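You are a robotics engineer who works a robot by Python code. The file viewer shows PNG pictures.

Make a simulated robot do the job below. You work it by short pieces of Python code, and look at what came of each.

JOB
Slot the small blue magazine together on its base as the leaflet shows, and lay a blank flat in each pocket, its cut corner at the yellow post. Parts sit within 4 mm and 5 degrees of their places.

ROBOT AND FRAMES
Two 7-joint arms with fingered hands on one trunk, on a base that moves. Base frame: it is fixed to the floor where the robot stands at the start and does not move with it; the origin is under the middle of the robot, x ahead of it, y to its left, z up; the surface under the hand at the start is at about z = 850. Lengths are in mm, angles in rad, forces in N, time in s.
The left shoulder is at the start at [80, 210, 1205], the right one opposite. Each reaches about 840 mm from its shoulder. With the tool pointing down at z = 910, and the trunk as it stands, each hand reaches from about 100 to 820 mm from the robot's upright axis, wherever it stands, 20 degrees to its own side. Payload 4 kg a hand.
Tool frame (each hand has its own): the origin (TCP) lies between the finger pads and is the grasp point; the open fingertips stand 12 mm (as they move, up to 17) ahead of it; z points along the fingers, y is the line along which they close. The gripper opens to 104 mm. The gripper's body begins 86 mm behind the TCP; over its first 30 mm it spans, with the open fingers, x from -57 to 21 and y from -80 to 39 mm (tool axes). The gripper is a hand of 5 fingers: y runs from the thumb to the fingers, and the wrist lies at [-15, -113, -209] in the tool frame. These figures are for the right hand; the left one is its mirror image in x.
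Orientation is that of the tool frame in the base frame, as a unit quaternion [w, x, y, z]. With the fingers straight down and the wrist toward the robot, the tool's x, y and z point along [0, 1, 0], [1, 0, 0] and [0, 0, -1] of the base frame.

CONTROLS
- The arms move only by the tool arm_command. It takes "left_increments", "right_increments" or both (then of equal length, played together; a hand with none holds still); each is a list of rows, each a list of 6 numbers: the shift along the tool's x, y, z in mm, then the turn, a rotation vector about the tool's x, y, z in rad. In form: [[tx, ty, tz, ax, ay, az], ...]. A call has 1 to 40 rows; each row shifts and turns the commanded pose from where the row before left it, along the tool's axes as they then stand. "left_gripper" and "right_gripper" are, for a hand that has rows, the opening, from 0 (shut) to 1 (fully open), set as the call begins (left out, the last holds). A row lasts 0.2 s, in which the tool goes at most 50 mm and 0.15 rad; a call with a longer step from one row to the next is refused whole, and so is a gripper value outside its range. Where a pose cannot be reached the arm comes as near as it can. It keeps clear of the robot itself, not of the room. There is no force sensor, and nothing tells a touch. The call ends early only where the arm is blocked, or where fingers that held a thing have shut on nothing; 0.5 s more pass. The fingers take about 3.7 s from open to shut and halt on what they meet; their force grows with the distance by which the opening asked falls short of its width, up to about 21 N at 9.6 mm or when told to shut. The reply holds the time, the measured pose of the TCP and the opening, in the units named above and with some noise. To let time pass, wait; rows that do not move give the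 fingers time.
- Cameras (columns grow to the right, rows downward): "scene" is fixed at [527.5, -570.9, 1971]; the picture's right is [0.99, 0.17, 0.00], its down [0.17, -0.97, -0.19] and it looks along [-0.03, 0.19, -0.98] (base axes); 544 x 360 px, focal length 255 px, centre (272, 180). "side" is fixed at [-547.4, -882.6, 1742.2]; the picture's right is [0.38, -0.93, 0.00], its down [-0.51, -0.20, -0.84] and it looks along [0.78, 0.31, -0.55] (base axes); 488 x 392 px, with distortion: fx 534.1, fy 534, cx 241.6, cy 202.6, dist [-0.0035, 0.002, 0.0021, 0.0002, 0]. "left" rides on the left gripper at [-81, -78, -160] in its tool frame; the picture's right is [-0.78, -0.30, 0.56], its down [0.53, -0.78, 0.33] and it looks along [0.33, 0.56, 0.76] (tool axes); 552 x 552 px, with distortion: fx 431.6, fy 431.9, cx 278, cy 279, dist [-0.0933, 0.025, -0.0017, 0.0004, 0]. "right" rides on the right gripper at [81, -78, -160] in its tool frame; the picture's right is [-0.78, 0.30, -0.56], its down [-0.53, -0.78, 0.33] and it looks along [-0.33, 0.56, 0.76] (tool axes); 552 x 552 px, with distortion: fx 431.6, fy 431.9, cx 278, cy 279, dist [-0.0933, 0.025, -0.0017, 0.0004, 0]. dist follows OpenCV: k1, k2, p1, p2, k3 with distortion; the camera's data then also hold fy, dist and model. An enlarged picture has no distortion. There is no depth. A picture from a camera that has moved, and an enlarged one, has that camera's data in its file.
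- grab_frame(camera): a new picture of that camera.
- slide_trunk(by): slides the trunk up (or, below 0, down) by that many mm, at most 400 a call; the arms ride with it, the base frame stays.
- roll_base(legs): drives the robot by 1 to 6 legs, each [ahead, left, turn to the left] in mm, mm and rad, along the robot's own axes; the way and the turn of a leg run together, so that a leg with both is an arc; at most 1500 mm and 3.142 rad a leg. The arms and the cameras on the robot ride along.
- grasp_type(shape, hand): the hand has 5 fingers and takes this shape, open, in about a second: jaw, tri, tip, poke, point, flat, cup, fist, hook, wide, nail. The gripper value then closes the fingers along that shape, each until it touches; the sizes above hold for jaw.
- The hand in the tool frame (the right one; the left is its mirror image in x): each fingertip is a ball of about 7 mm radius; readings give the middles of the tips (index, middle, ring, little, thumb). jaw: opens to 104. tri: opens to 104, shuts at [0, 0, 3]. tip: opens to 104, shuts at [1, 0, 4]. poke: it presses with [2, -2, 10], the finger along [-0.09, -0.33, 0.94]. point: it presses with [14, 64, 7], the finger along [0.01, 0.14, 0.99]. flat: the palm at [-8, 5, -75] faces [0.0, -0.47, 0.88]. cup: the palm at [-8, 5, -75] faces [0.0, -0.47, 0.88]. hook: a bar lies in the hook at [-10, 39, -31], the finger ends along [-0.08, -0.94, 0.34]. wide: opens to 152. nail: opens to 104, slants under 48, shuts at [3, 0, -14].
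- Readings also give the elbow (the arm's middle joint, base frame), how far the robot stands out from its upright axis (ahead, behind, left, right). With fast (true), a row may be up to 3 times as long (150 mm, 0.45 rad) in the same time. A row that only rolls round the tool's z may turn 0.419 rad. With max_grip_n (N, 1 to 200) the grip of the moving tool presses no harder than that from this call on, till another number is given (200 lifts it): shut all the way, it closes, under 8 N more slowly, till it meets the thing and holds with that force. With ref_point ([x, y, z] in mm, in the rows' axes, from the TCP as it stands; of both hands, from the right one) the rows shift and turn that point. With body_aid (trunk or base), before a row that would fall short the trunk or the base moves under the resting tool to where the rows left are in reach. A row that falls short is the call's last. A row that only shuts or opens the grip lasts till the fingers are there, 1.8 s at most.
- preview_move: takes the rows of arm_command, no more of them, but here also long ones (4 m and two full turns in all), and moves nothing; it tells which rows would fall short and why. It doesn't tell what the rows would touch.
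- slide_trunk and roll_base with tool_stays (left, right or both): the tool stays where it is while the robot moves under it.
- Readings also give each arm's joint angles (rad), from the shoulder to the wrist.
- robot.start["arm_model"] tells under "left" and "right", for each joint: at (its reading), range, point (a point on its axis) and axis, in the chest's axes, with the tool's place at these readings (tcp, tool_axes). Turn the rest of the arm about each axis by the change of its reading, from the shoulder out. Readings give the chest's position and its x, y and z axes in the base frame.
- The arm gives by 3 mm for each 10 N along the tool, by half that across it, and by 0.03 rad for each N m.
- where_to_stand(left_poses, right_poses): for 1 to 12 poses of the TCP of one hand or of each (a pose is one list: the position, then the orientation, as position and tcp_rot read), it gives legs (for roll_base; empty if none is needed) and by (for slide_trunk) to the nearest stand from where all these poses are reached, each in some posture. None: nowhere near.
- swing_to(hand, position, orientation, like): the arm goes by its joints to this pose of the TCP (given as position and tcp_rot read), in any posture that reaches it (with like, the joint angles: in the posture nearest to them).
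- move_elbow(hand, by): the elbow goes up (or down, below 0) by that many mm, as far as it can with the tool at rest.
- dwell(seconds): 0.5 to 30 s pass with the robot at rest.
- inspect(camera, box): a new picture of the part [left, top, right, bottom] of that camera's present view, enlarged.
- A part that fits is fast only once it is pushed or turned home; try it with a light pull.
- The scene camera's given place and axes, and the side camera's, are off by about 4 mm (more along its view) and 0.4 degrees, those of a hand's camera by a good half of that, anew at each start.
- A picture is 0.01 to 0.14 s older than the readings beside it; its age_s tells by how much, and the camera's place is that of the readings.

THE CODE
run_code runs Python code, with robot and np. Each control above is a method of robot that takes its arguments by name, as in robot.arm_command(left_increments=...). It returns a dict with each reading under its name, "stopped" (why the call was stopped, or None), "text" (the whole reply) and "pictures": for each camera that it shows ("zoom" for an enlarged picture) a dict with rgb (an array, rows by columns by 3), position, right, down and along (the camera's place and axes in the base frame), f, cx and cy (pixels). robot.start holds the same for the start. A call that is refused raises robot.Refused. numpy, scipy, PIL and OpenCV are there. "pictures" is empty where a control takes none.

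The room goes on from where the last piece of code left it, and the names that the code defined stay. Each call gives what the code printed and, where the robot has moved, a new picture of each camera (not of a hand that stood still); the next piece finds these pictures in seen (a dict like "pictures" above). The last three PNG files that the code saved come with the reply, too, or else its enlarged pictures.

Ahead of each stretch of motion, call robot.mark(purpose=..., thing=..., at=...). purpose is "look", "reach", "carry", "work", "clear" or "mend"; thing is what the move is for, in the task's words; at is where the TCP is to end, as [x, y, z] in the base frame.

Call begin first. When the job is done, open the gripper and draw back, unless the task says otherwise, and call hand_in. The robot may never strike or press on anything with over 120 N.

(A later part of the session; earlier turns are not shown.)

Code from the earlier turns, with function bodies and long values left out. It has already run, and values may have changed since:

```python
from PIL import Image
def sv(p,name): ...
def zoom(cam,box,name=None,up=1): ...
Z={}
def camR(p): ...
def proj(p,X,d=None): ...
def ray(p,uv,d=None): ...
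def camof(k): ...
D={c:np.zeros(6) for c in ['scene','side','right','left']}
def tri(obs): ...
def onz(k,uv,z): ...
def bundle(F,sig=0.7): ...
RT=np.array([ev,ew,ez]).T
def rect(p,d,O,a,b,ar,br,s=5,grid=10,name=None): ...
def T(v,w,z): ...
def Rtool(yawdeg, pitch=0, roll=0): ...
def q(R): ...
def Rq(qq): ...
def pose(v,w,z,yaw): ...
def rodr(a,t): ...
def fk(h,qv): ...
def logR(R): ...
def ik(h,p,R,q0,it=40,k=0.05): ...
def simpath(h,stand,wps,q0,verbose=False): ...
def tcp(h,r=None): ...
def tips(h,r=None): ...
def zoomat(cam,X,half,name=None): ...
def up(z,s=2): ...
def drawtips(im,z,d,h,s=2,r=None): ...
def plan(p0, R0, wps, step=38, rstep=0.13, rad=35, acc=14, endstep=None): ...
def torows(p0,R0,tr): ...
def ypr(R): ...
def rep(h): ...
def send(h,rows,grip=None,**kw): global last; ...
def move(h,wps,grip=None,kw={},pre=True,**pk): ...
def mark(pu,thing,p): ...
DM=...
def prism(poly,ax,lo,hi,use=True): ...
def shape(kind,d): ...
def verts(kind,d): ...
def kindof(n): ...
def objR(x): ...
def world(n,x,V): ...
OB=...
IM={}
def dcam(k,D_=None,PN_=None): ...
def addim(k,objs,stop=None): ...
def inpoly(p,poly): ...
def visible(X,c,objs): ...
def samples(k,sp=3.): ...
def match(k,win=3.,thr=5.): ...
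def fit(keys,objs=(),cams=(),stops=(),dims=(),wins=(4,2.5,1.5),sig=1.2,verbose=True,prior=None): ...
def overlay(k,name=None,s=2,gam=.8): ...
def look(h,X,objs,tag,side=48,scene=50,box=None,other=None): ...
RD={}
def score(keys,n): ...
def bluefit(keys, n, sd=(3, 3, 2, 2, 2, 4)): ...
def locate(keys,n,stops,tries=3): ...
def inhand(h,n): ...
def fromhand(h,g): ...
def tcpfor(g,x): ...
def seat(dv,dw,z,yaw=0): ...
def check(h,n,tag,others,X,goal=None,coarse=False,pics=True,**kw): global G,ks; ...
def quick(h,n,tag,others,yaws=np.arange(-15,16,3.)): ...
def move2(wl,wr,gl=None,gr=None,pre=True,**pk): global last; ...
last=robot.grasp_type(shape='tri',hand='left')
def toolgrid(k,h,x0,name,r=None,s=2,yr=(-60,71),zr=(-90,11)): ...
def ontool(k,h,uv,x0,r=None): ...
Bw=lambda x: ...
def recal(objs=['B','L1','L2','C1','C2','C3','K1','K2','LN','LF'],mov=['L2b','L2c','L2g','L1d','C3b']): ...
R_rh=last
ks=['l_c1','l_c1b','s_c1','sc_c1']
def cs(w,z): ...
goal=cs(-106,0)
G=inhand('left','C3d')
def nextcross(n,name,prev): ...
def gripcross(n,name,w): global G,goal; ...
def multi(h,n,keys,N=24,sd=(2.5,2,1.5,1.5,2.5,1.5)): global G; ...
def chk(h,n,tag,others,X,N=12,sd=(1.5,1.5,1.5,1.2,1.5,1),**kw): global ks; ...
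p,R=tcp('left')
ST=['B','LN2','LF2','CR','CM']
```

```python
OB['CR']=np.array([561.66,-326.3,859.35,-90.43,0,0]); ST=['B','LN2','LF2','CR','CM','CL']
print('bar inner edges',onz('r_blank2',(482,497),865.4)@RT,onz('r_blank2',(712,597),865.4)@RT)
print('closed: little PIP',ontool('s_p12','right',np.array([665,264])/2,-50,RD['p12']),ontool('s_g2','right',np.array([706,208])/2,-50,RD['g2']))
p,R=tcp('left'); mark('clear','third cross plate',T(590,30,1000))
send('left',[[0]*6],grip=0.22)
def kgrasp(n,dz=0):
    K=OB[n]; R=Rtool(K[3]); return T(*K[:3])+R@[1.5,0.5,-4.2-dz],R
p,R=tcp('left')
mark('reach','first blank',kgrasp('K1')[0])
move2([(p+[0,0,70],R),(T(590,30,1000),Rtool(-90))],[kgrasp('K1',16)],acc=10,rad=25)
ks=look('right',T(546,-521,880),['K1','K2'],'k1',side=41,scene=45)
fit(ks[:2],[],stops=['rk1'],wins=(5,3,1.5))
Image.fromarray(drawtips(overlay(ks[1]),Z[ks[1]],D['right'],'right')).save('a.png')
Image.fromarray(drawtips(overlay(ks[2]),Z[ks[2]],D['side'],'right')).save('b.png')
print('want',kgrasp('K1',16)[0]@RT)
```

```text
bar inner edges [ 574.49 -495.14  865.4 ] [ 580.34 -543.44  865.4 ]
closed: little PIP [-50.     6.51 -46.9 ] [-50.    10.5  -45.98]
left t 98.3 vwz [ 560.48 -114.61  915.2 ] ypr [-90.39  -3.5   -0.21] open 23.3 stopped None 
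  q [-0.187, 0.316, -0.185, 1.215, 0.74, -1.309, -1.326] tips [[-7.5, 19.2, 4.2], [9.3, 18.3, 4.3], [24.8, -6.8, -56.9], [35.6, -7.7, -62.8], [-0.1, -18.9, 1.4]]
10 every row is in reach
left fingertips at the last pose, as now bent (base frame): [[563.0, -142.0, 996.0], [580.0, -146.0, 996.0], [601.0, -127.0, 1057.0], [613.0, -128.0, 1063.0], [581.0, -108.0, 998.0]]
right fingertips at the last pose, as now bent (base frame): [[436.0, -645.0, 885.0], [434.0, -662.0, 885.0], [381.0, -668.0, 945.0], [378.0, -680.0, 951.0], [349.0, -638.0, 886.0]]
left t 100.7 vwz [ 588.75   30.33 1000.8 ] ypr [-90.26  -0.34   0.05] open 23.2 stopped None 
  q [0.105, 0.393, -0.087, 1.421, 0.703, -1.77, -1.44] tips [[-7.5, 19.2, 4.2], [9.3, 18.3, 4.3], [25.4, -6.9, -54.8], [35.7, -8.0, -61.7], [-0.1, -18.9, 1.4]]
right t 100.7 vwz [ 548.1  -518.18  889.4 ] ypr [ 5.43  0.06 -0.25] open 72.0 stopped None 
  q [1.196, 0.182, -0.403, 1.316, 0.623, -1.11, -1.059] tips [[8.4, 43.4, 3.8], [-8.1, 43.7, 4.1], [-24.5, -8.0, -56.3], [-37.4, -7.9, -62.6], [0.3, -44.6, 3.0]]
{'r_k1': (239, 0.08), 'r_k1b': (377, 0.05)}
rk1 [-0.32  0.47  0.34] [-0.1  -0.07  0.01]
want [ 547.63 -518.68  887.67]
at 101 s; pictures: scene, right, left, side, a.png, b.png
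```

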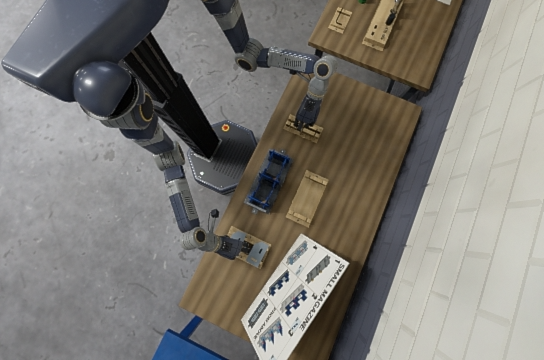

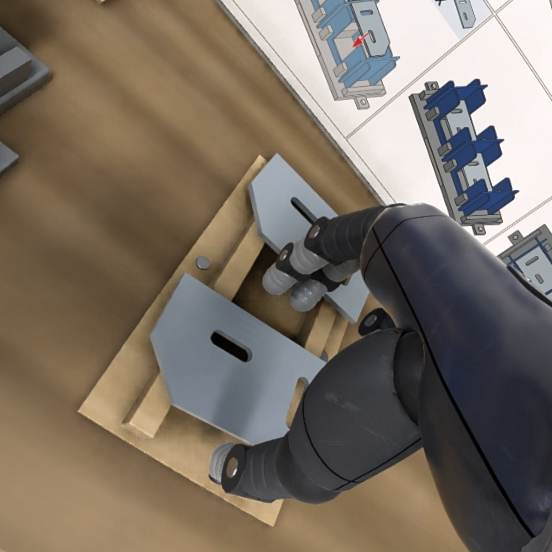

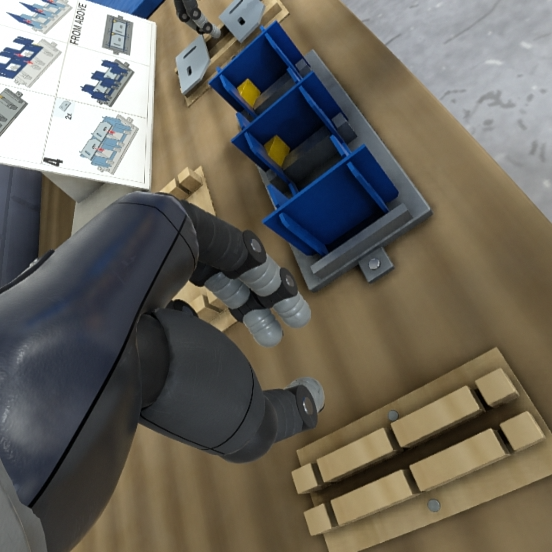

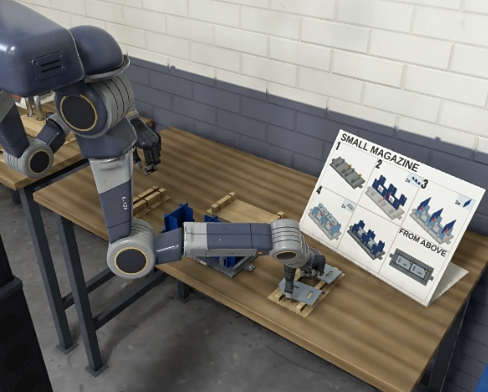

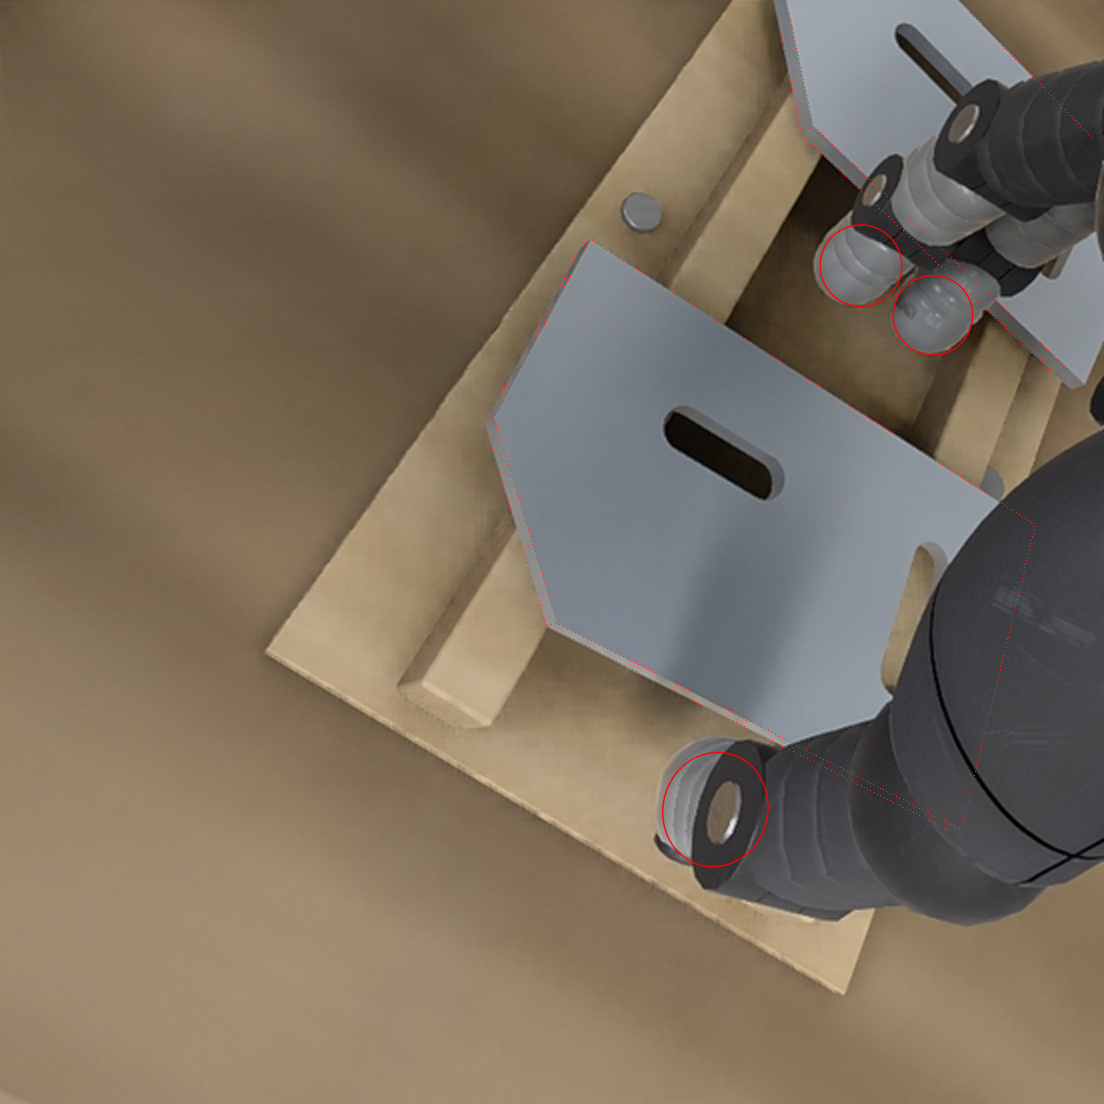

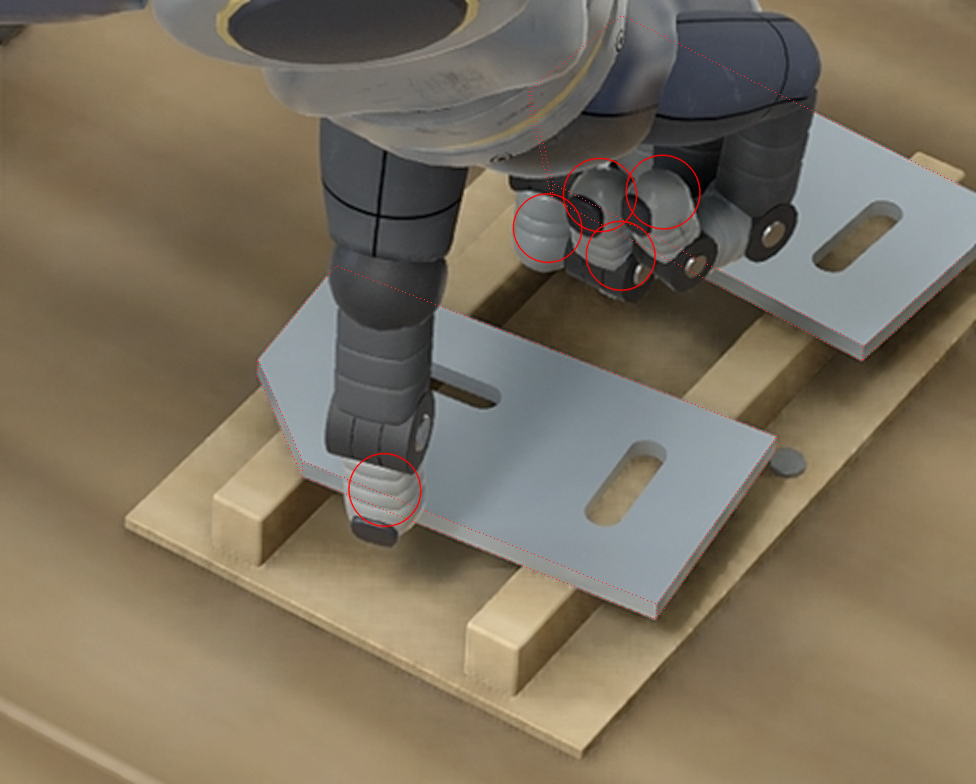

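```python
move('right',[kgrasp('K1',0.5)],step=8,acc=6,pre=False)
p,R=tcp('right'); tg=kgrasp('K1',0.5); print('err',(p-tg[0])@RT)
rows=torows(p,R,[tg]) if np.linalg.norm(p-tg[0])>1.2 else []
send('right',rows+[[0]*6]*(5 if rows else 1),grip=0,max_grip_n=9)
OB['K1a']=OB['K1'].copy()
ks=look('right',T(546,-521,880),['K1a','K2'],'k2',side=41,scene=45)
fit(ks,['K1a'],stops=['rk2'],wins=(7,4,2,1.5)); G=inhand('right','K1a'); print(G[0])
Image.fromarray(drawtips(overlay(ks[1]),Z[ks[1]],D['right'],'right')).save('a.png')
Image.fromarray(drawtips(overlay(ks[2]),Z[ks[2]],D['side'],'right')).save('b.png')
```

```text
right t 101.6 vwz [ 547.55 -518.85  871.4 ] ypr [ 5.43  0.06 -0.25] open 72.0 stopped None 
  q [1.19, 0.185, -0.398, 1.255, 0.642, -1.063, -1.098] tips [[8.4, 43.4, 3.8], [-8.1, 43.7, 4.1], [-24.5, -8.0, -56.3], [-37.4, -7.9, -62.6], [0.3, -44.6, 3.0]]
err [-0.08 -0.16 -0.77]
right t 103.3 vwz [ 547.6  -518.63  871.6 ] ypr [ 5.43  0.06 -0.25] open 50.5 stopped None 
  q [1.19, 0.185, -0.4, 1.257, 0.641, -1.063, -1.096] tips [[7.9, 32.0, 3.9], [-9.3, 32.1, 3.6], [-25.2, -6.4, -61.3], [-36.5, -8.1, -67.5], [0.1, -34.5, 3.2]]
{'r_k2': (235, 0.1), 'r_k2b': (357, 0.08), 's_k2': (424, 0.06), 'sc_k2': (318, 0.17)}
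K1a [ 547.5  -520.17  867.33    6.05   -0.02    0.01] +- [0.08 0.06 0.09 0.09 0.11 0.1 ]
rk2 [ 1.17 -0.04  0.33] [-0.    0.13 -0.01]
[-1.51 -0.24  4.28]
at 103 s; pictures: scene, right, side, a.png, b.png
```

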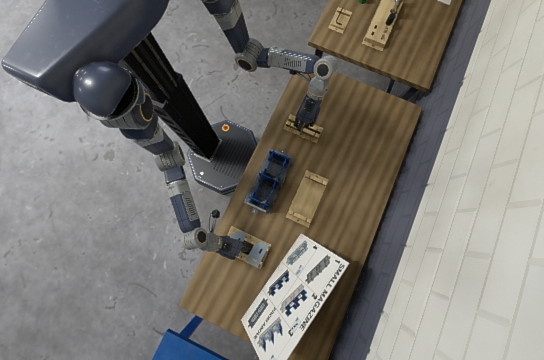

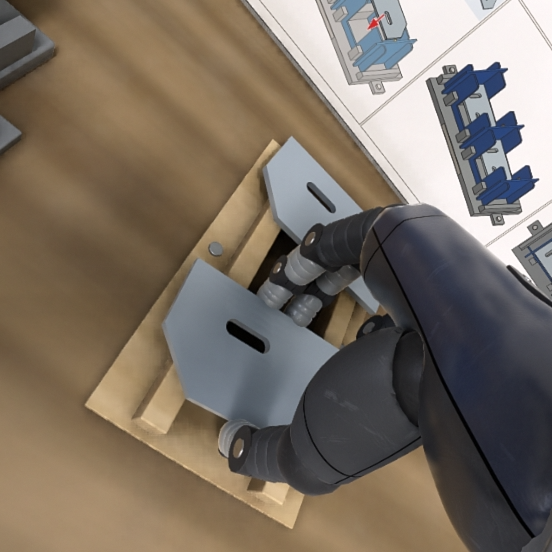

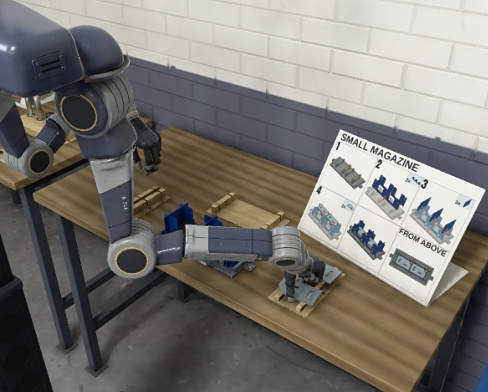

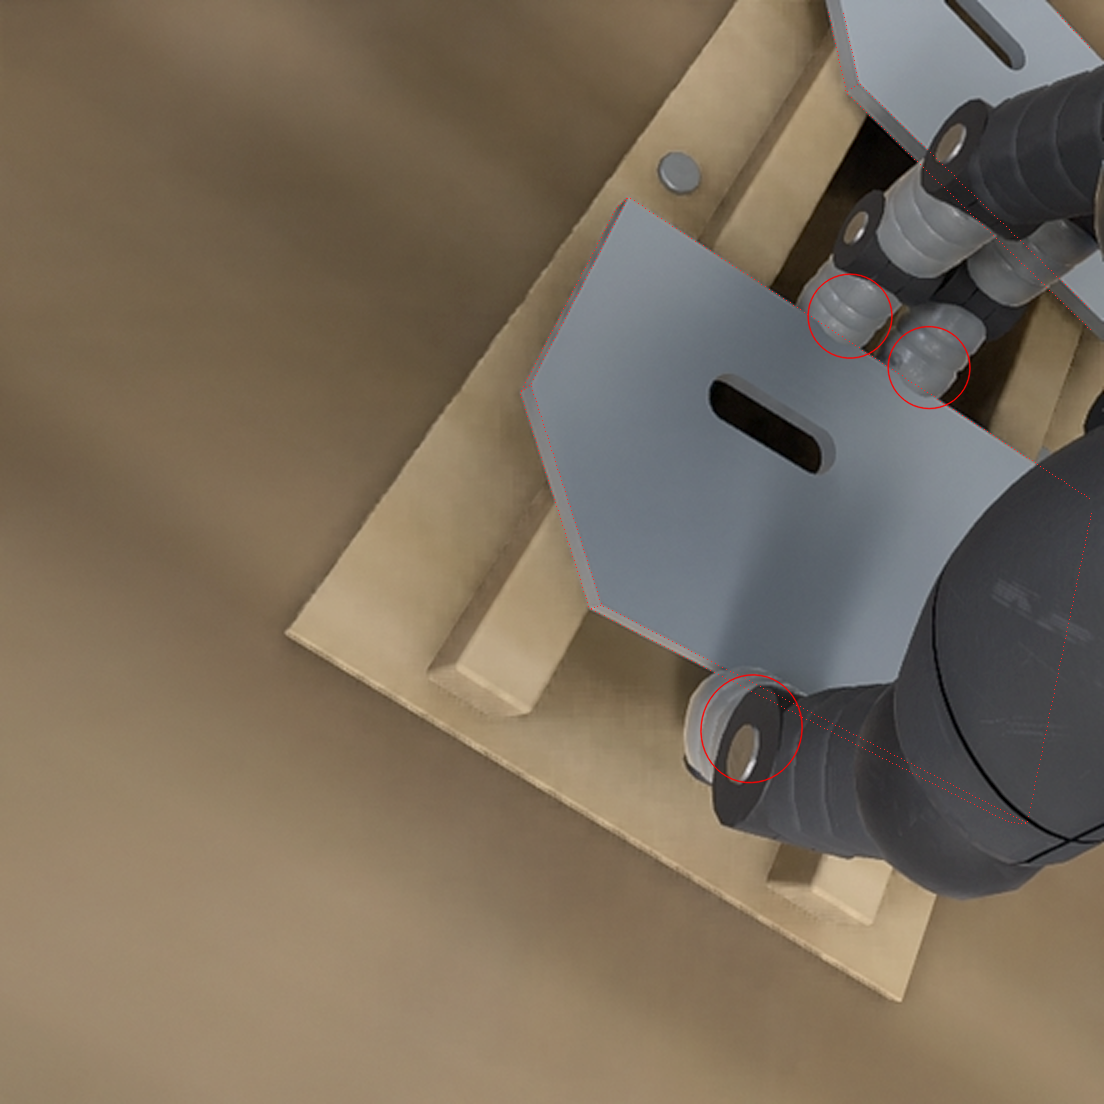

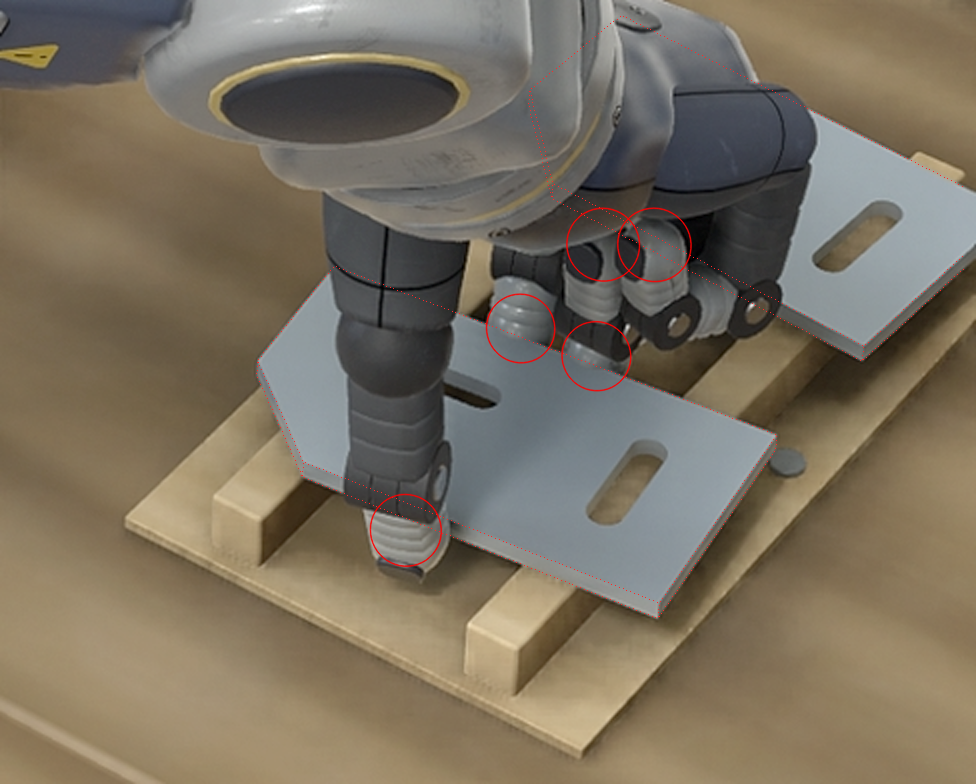

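```python
def pocket(w,z,tilt=0):
    x=seat(0.2,w,DM['hb']+2+z,180); x[5]=tilt; return x
goal=pocket(53.2,0)
def kpath(w):
    p,R=tcp('right'); pe,Re=tcpfor(G,pocket(w,76)); pl=p+[0,0,pe[2]-p[2]]
    return [(pl,R),((pl+pe)/2,Rtool((ypr(R)[0]+180)/2)),(pe,Re),tcpfor(G,pocket(w,54))]
Wk=kpath(53.2)
p,R=tcp('right'); rowsK=torows(p,R,plan(p,R,Wk,acc=8,rad=25,rstep=.14))
r=robot.preview_move(right_increments=rowsK); print(len(rowsK),r['text'],r.keys())
print('little PIP',ontool('s_k2','right',np.array([756,312])/2,-50))
```

```text
30 every row is in reach
right fingertips at the last pose, as now bent (base frame): [[462.0, -310.0, 941.0], [467.0, -293.0, 941.0], [509.0, -289.0, 1006.0], [513.0, -279.0, 1012.0], [528.0, -320.0, 942.0]] dict_keys(['stopped', 'text', 'every row is in reach', 'right fingertips at the last pose, as now bent (base frame)', 'pictures'])
little PIP [-50.    13.67 -40.45]
at 103 s; pictures: scene, side
```

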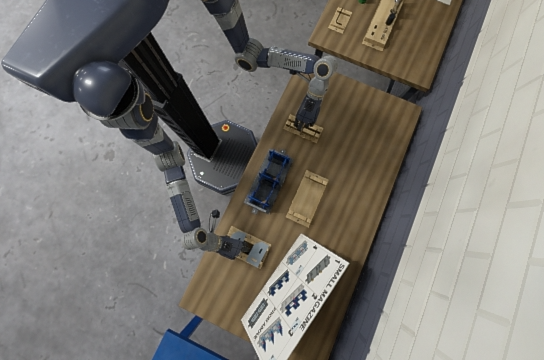

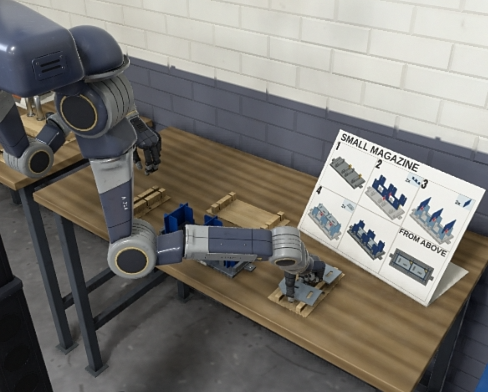

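```python
mark('carry','first blank',tcpfor(G,goal)[0])
send('right',rowsK)
def lookK(n,tag,X,others):
    global ks
    OB[n]=fromhand('right',G)
    ks=look('right',X,others+[n],tag,side=41,scene=45)
    k='l_'+tag; Z[k]=zoom('left',[170,0,430,260]); addim(k,others+[n],'l'+tag); ks.append(k)
    sv_={k:IM[k] for k in ks}
    for k in ks: IM[k]=(others,sv_[k][1])
    fit(ks[:2],[],stops=['r'+tag],wins=(12,7,4,2,1.5),sig=.5); fit(ks[4:],[],stops=['l'+tag],wins=(7,4,2,1.5),sig=.5); IM.update(sv_)
lookK('K1b','k3',T(561,-166,930),ST)
print(OB['K1b']-goal)
overlay(ks[0],'a.png'); overlay(ks[2],'b.png'); overlay(ks[4],'c.png');
```

```text
right t 110.3 vwz [ 560.19 -170.56  945.2 ] ypr [179.72   0.12  -0.34] open 50.1 stopped None 
  q [0.15, 0.871, -1.169, 0.841, 1.187, -1.88, -2.494] tips [[7.9, 32.0, 3.9], [-9.3, 32.1, 3.6], [-24.9, -3.4, -64.5], [-37.0, -5.0, -70.2], [0.1, -34.5, 3.2]]
{'r_k3': (685, 0.1), 'r_k3b': (1187, 0.15)}
rk3 [1.   1.06 0.5 ] [-0.13  0.03 -0.1 ]
{'l_k3': (1024, 0.17)}
lk3 [-0.61  0.33 -1.35] [-0.1   0.02  0.13]
[  -1.22   -2.65   55.38 -359.57    0.11   -0.07]
at 110 s; pictures: scene, right, side, a.png, b.png, c.png
```

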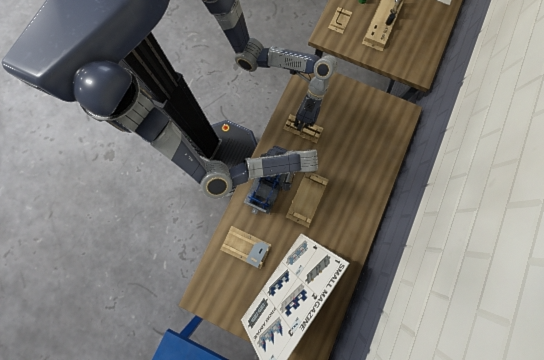

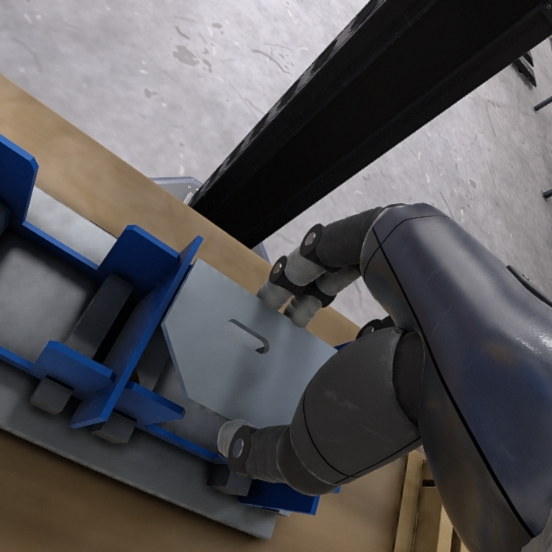

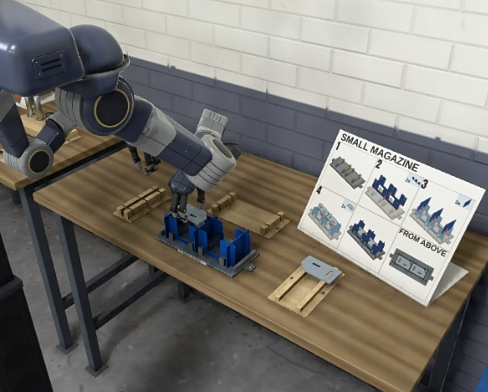

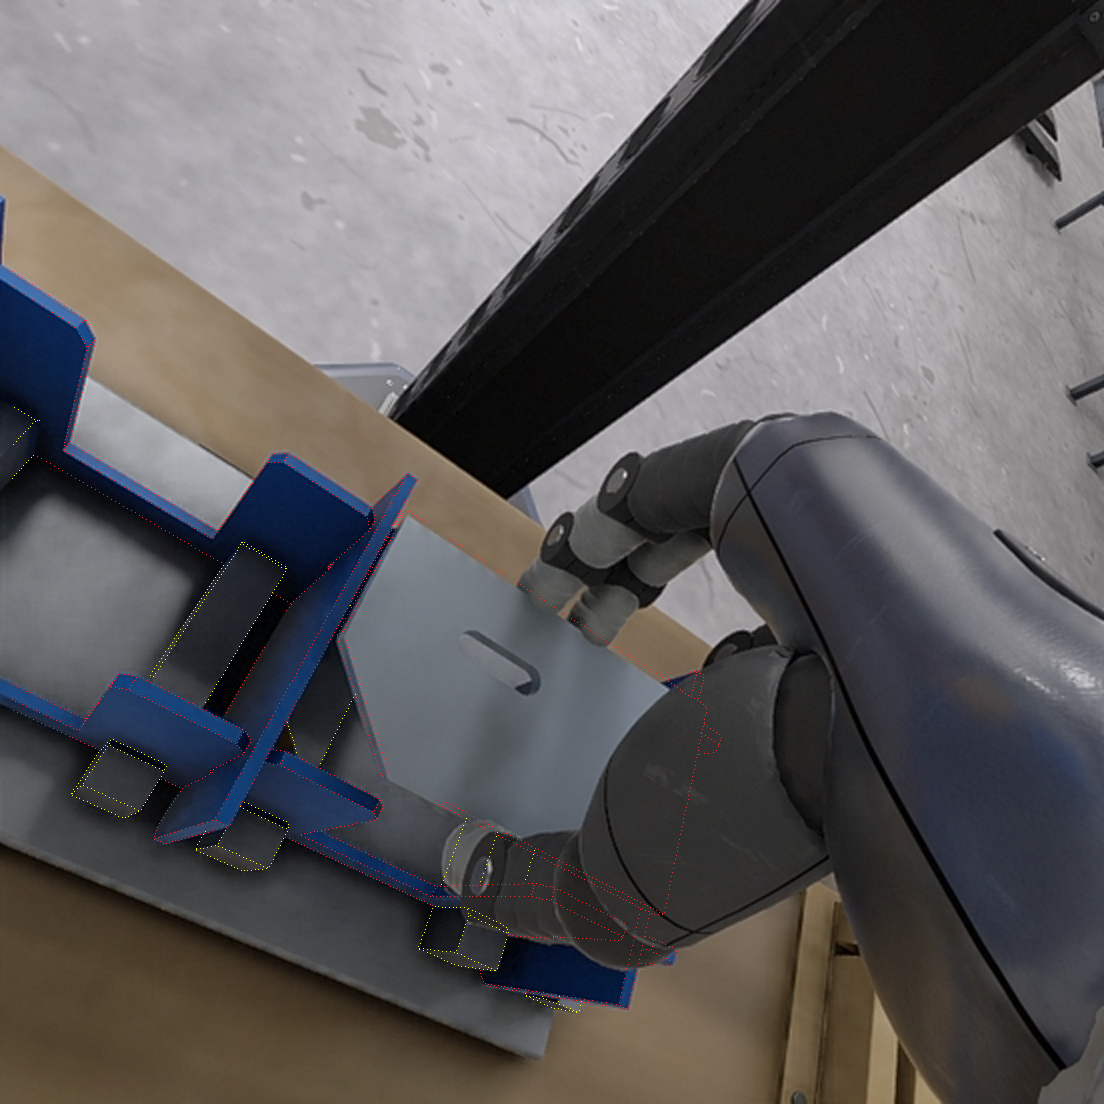

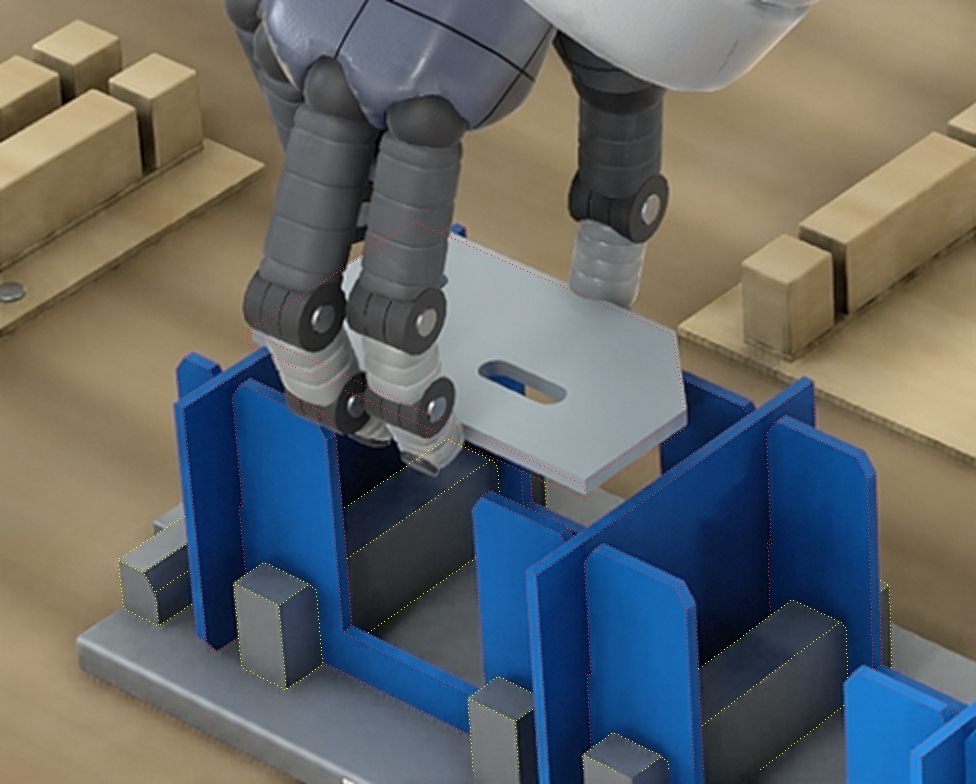

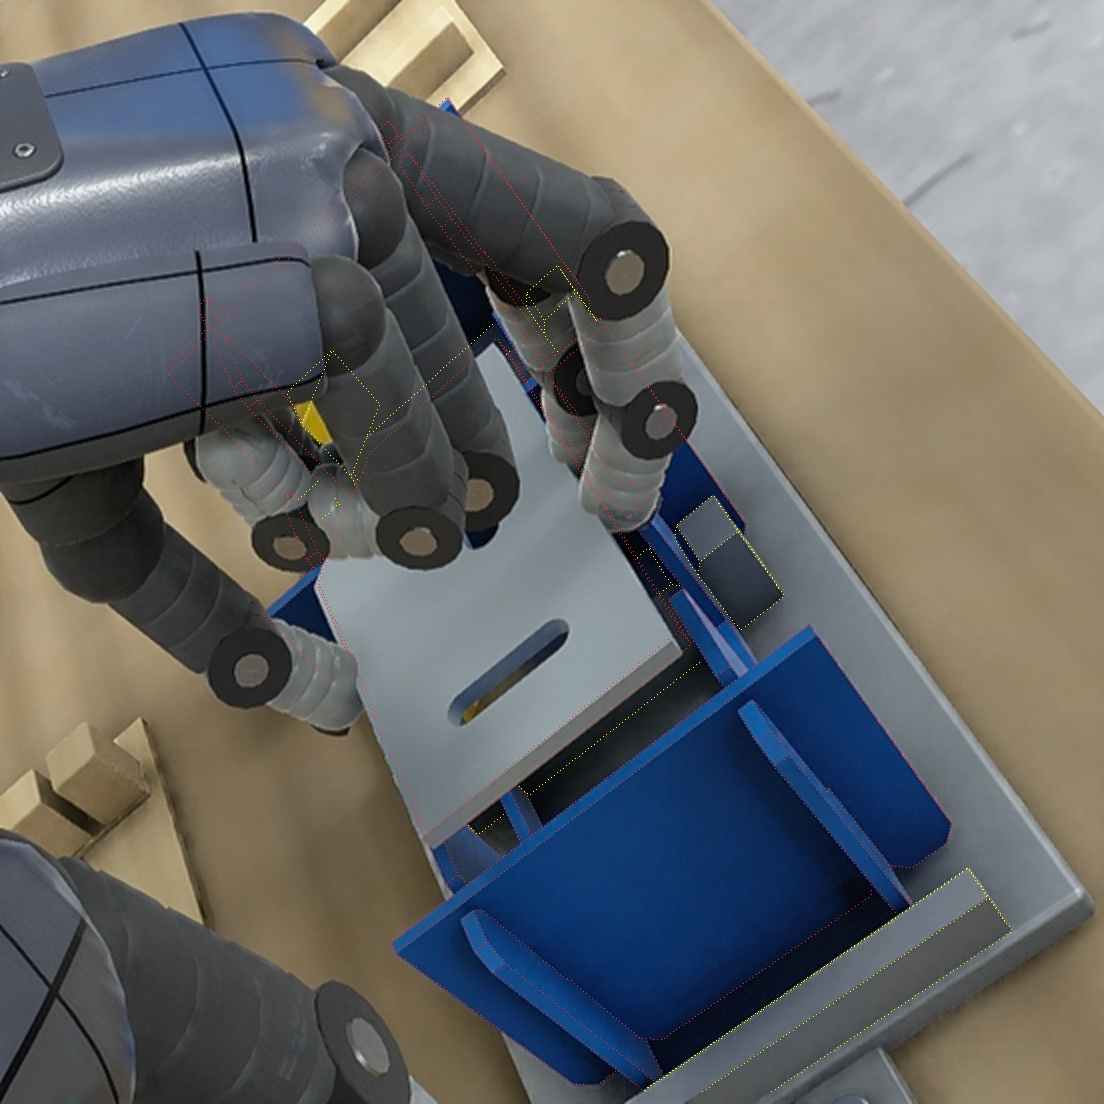

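```python
OB['K1b'][3]%=360
kk=[ks[0],ks[1],ks[2],ks[4]]
multi('right','K1b',kk,N=9,sd=(1,1,1,1,1,1))
fit(kk,['K1b','CL','CM','LN2','LF2'],stops=['rk3','lk3'],wins=(2,1.5)); G=inhand('right','K1b'); print(G[0],OB['K1b']-goal)
for nm,uv,x0 in (('ring PIP',(478,492),-33.5),('little PIP',(419,541),-49),('little PIP',(419,541),-52),('mid PIP',(626,272),-20),('mid DIP',(660,421),-18)):
    print(nm,ontool('l_k3','right',np.array(uv)/2,x0))
overlay(ks[4],'c.png');
```

```text
[535, 535, 535, 535, 535, 534, 534, 348, 175]
{'r_k3': (745, 0.09), 'r_k3b': (1402, 0.12), 's_k3': (1295, 0.13), 'l_k3': (1133, 0.16)}
K1b [ 562.02 -168.52  941.04  179.89   -0.1    -0.01] +- [0.04 0.05 0.05 0.07 0.07 0.11]
lk3 [-0.39  0.47 -1.05] [-0.08 -0.    0.1 ]
rk3 [0.92 1.05 0.43] [-0.13  0.06 -0.11]
off goal [ 0.36 -2.15 55.49 -0.03 -0.1  -0.01]
{'r_k3': (753, 0.07), 'r_k3b': (1408, 0.09), 's_k3': (1298, 0.09), 'l_k3': (1144, 0.11)}
K1b [ 562.05 -168.47  940.96  179.89   -0.17    0.01] +- [0.05 0.06 0.05 0.08 0.08 0.11]
CL [ 561.59 -113.39  859.45  -90.38   -0.02   -0.01] +- [0.07 0.09 0.07 0.08 0.09 0.08]
CM [ 561.53 -219.3   859.36  -90.41    0.12   -0.01] +- [0.09 0.11 0.09 0.05 0.1  0.11]
LN2 [ 530.71 -219.54  859.52   -0.05    0.01   -0.02] +- [0.05 0.05 0.06 0.03 0.03 0.06]
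LF2 [ 592.47 -220.05  859.53   -0.06    0.01   -0.07] +- [0.04 0.06 0.08 0.03 0.04 0.05]
rk3 [0.92 1.28 0.43] [-0.08  0.06 -0.08]
lk3 [-0.14  0.84 -0.79] [-0.03 -0.03  0.05]
[-2.07 -1.84  4.26] [ 0.39 -2.1  55.4  -0.02 -0.17  0.01]
ring PIP [-33.5   16.2  -32.75]
little PIP [-49.     6.75 -44.12]
little PIP [-52.     7.31 -46.28]
mid PIP [-20.    53.87 -36.32]
mid DIP [-18.    45.06  -8.43]
at 110 s; pictures: c.png
```

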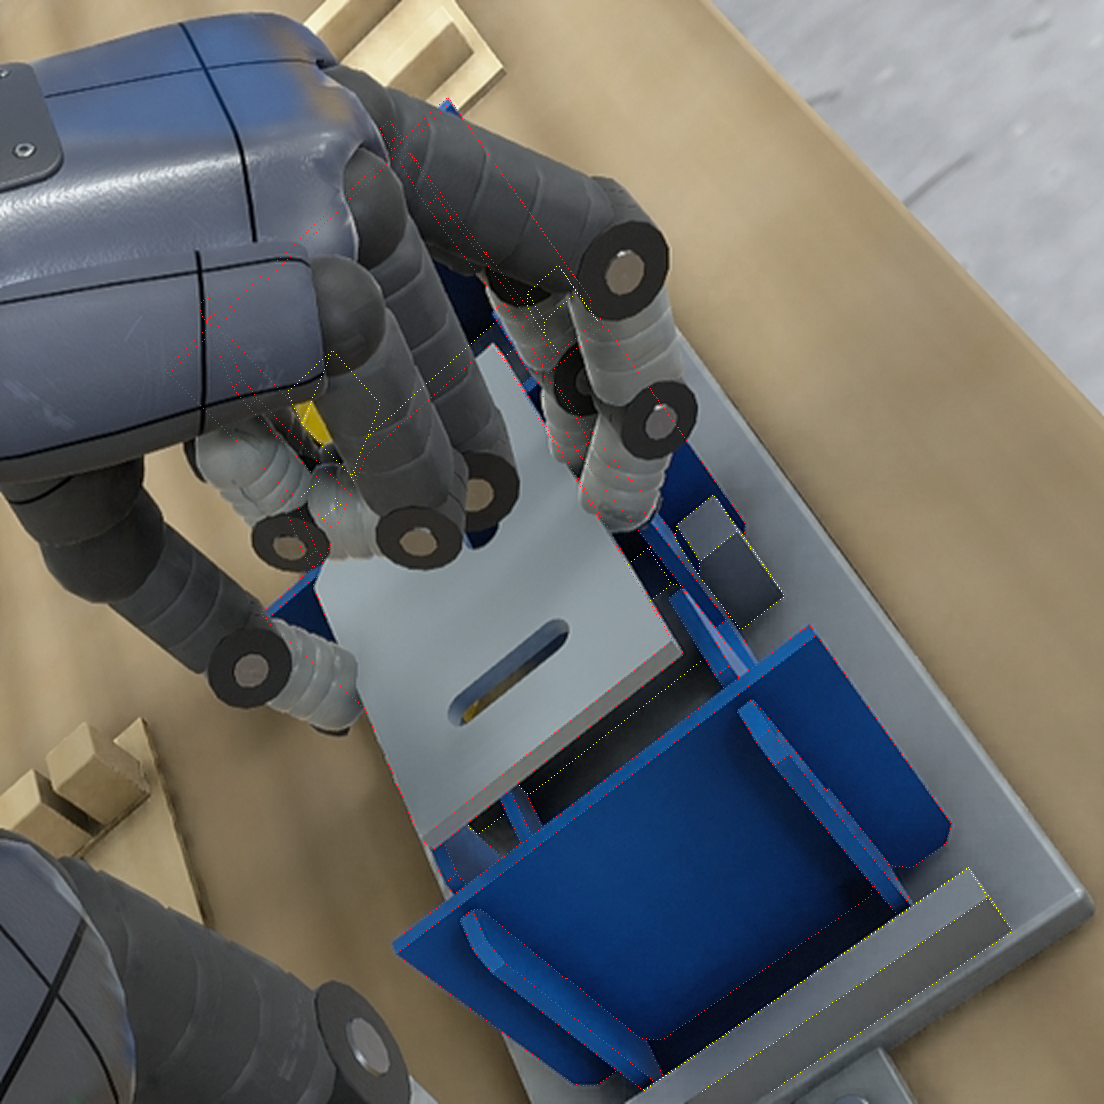

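```python
move('right',[tcpfor(G,pocket(53.2,52,7)),tcpfor(G,pocket(53.2,3,7))],step=7,rstep=.04,acc=5,rad=2,pre='only')
p,R=tcp('right'); rows=torows(p,R,plan(p,R,[tcpfor(G,pocket(53.2,52,7))],step=7,rstep=.04,acc=5))
t=robot.preview_move(right_increments=rows)['text']
if t.startswith('every row'):
    send('right',rows)
    def chkK(n,tag,X,N=5):
        global kk
        lookK(n,tag,X,ST); OB[n][3]%=360; kk=[ks[0],ks[1],ks[2],ks[4]]; multi('right',n,kk,N=N,sd=(1,1,1,1,1,1))
    chkK('K1c','k4',T(561,-166,925)); overlay(ks[4],'c.png')
```

```text
11 rows; preview: every row is in reach
right fingertips at the last pose, as now bent (base frame): [[462.0, -308.0, 893.0], [467.0, -291.0, 893.0], [514.0, -288.0, 957.0], [518.0, -277.0, 962.0], [528.0, -318.0, 886.0]]
right t 111.4 vwz [ 559.77 -170.16  941.4 ] ypr [179.64  -6.79  -0.54] open 50.1 stopped None 
  q [0.038, 0.923, -1.129, 0.609, 1.251, -1.922, -2.592] tips [[7.9, 32.0, 3.9], [-9.3, 32.1, 3.6], [-24.9, -3.4, -64.5], [-37.0, -5.0, -70.2], [0.6, -35.3, 3.9]]
{'r_k4': (725, 0.1), 'r_k4b': (1355, 0.1)}
rk4 [ 0.91  1.36 -1.31] [-0.04 -0.05 -0.01]
{'l_k4': (1068, 0.12)}
lk4 [-0.13  1.1  -0.94] [ 0.01 -0.03  0.05]
[527, 526, 526, 526, 523]
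{'r_k4': (806, 0.1), 'r_k4b': (1585, 0.1), 's_k4': (1324, 0.18), 'l_k4': (1145, 0.11)}
K1c [ 561.23 -167.07  938.07  179.72    0.08    6.83] +- [0.04 0.05 0.04 0.07 0.07 0.1 ]
lk4 [-0.15  0.87 -0.77] [-0.02 -0.02  0.06]
rk4 [ 0.82  1.3  -1.28] [-0.06 -0.03 -0.02]
off goal [-0.43 -0.69 52.51 -0.19  0.08  6.83]
at 111 s; pictures: scene, right, side, c.png
```

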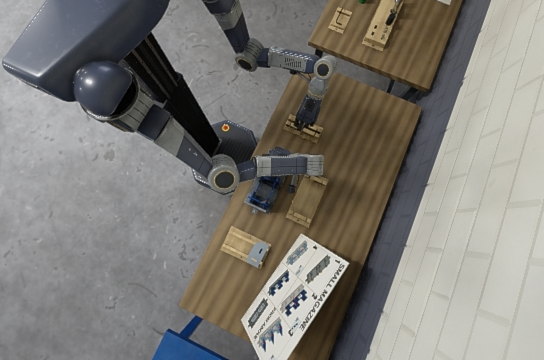

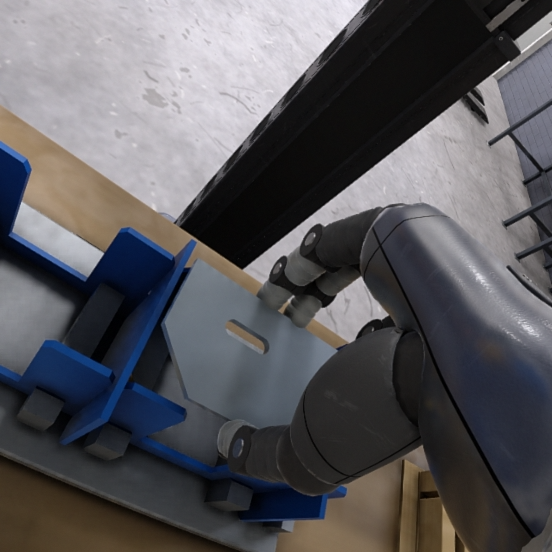

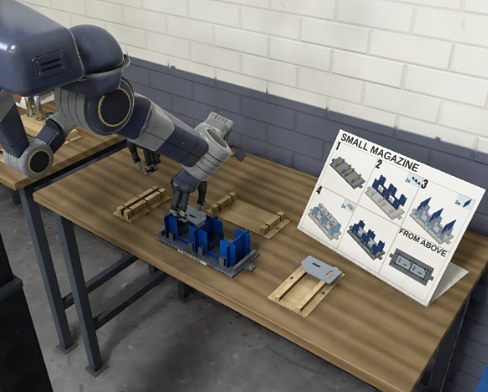

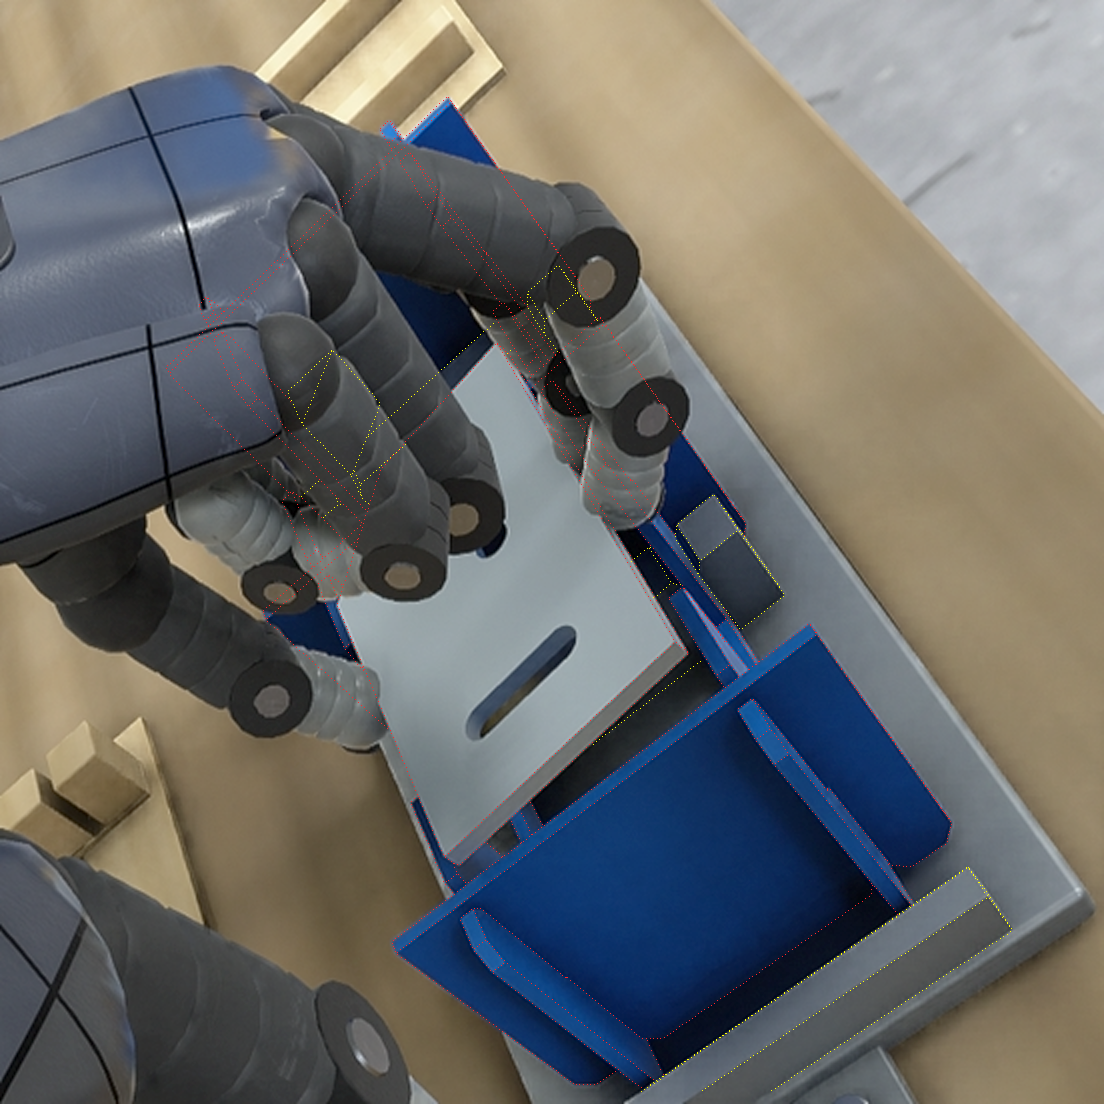

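```python
p,R=tcp('right')
send('right',torows(p,R,[tcpfor(G,pocket(53.2,z,6.9)) for z in (51,48,44,39,34,29)]))
chkK('K1d','k5',T(561,-166,915)); overlay(ks[4],'c.png'); overlay(ks[1],'a.png');
```

```text
right t 112.8 vwz [ 559.21 -166.99  917.6 ] ypr [179.57  -6.85  -0.45] open 50.1 stopped None 
  q [-0.026, 0.92, -1.122, 0.482, 1.246, -1.862, -2.66] tips [[7.9, 32.0, 3.9], [-9.3, 32.1, 3.6], [-24.9, -3.4, -64.5], [-37.0, -5.0, -70.2], [0.6, -35.3, 3.9]]
{'r_k5': (848, 0.09), 'r_k5b': (1497, 0.1)}
rk5 [ 0.17  0.85 -1.08] [-0.02 -0.01 -0.05]
{'l_k5': (1114, 0.12)}
lk5 [-0.16  1.22 -1.  ] [ 0.03 -0.02  0.04]
[254, 250, 167, 154, 144]
{'r_k5': (898, 0.09), 'r_k5b': (1598, 0.09), 's_k5': (1229, 0.16), 'l_k5': (1107, 0.11)}
K1d [ 561.21 -165.45  913.95  179.57   -0.03    7.05] +- [0.06 0.08 0.07 0.12 0.14 0.16]
lk5 [-0.12  1.07 -0.92] [ 0.01 -0.03  0.05]
rk5 [ 0.17  0.83 -1.06] [-0.03 -0.01 -0.05]
off goal [-0.45  0.92 28.39 -0.34 -0.03  7.05]
at 113 s; pictures: scene, right, side, c.png, a.png
```

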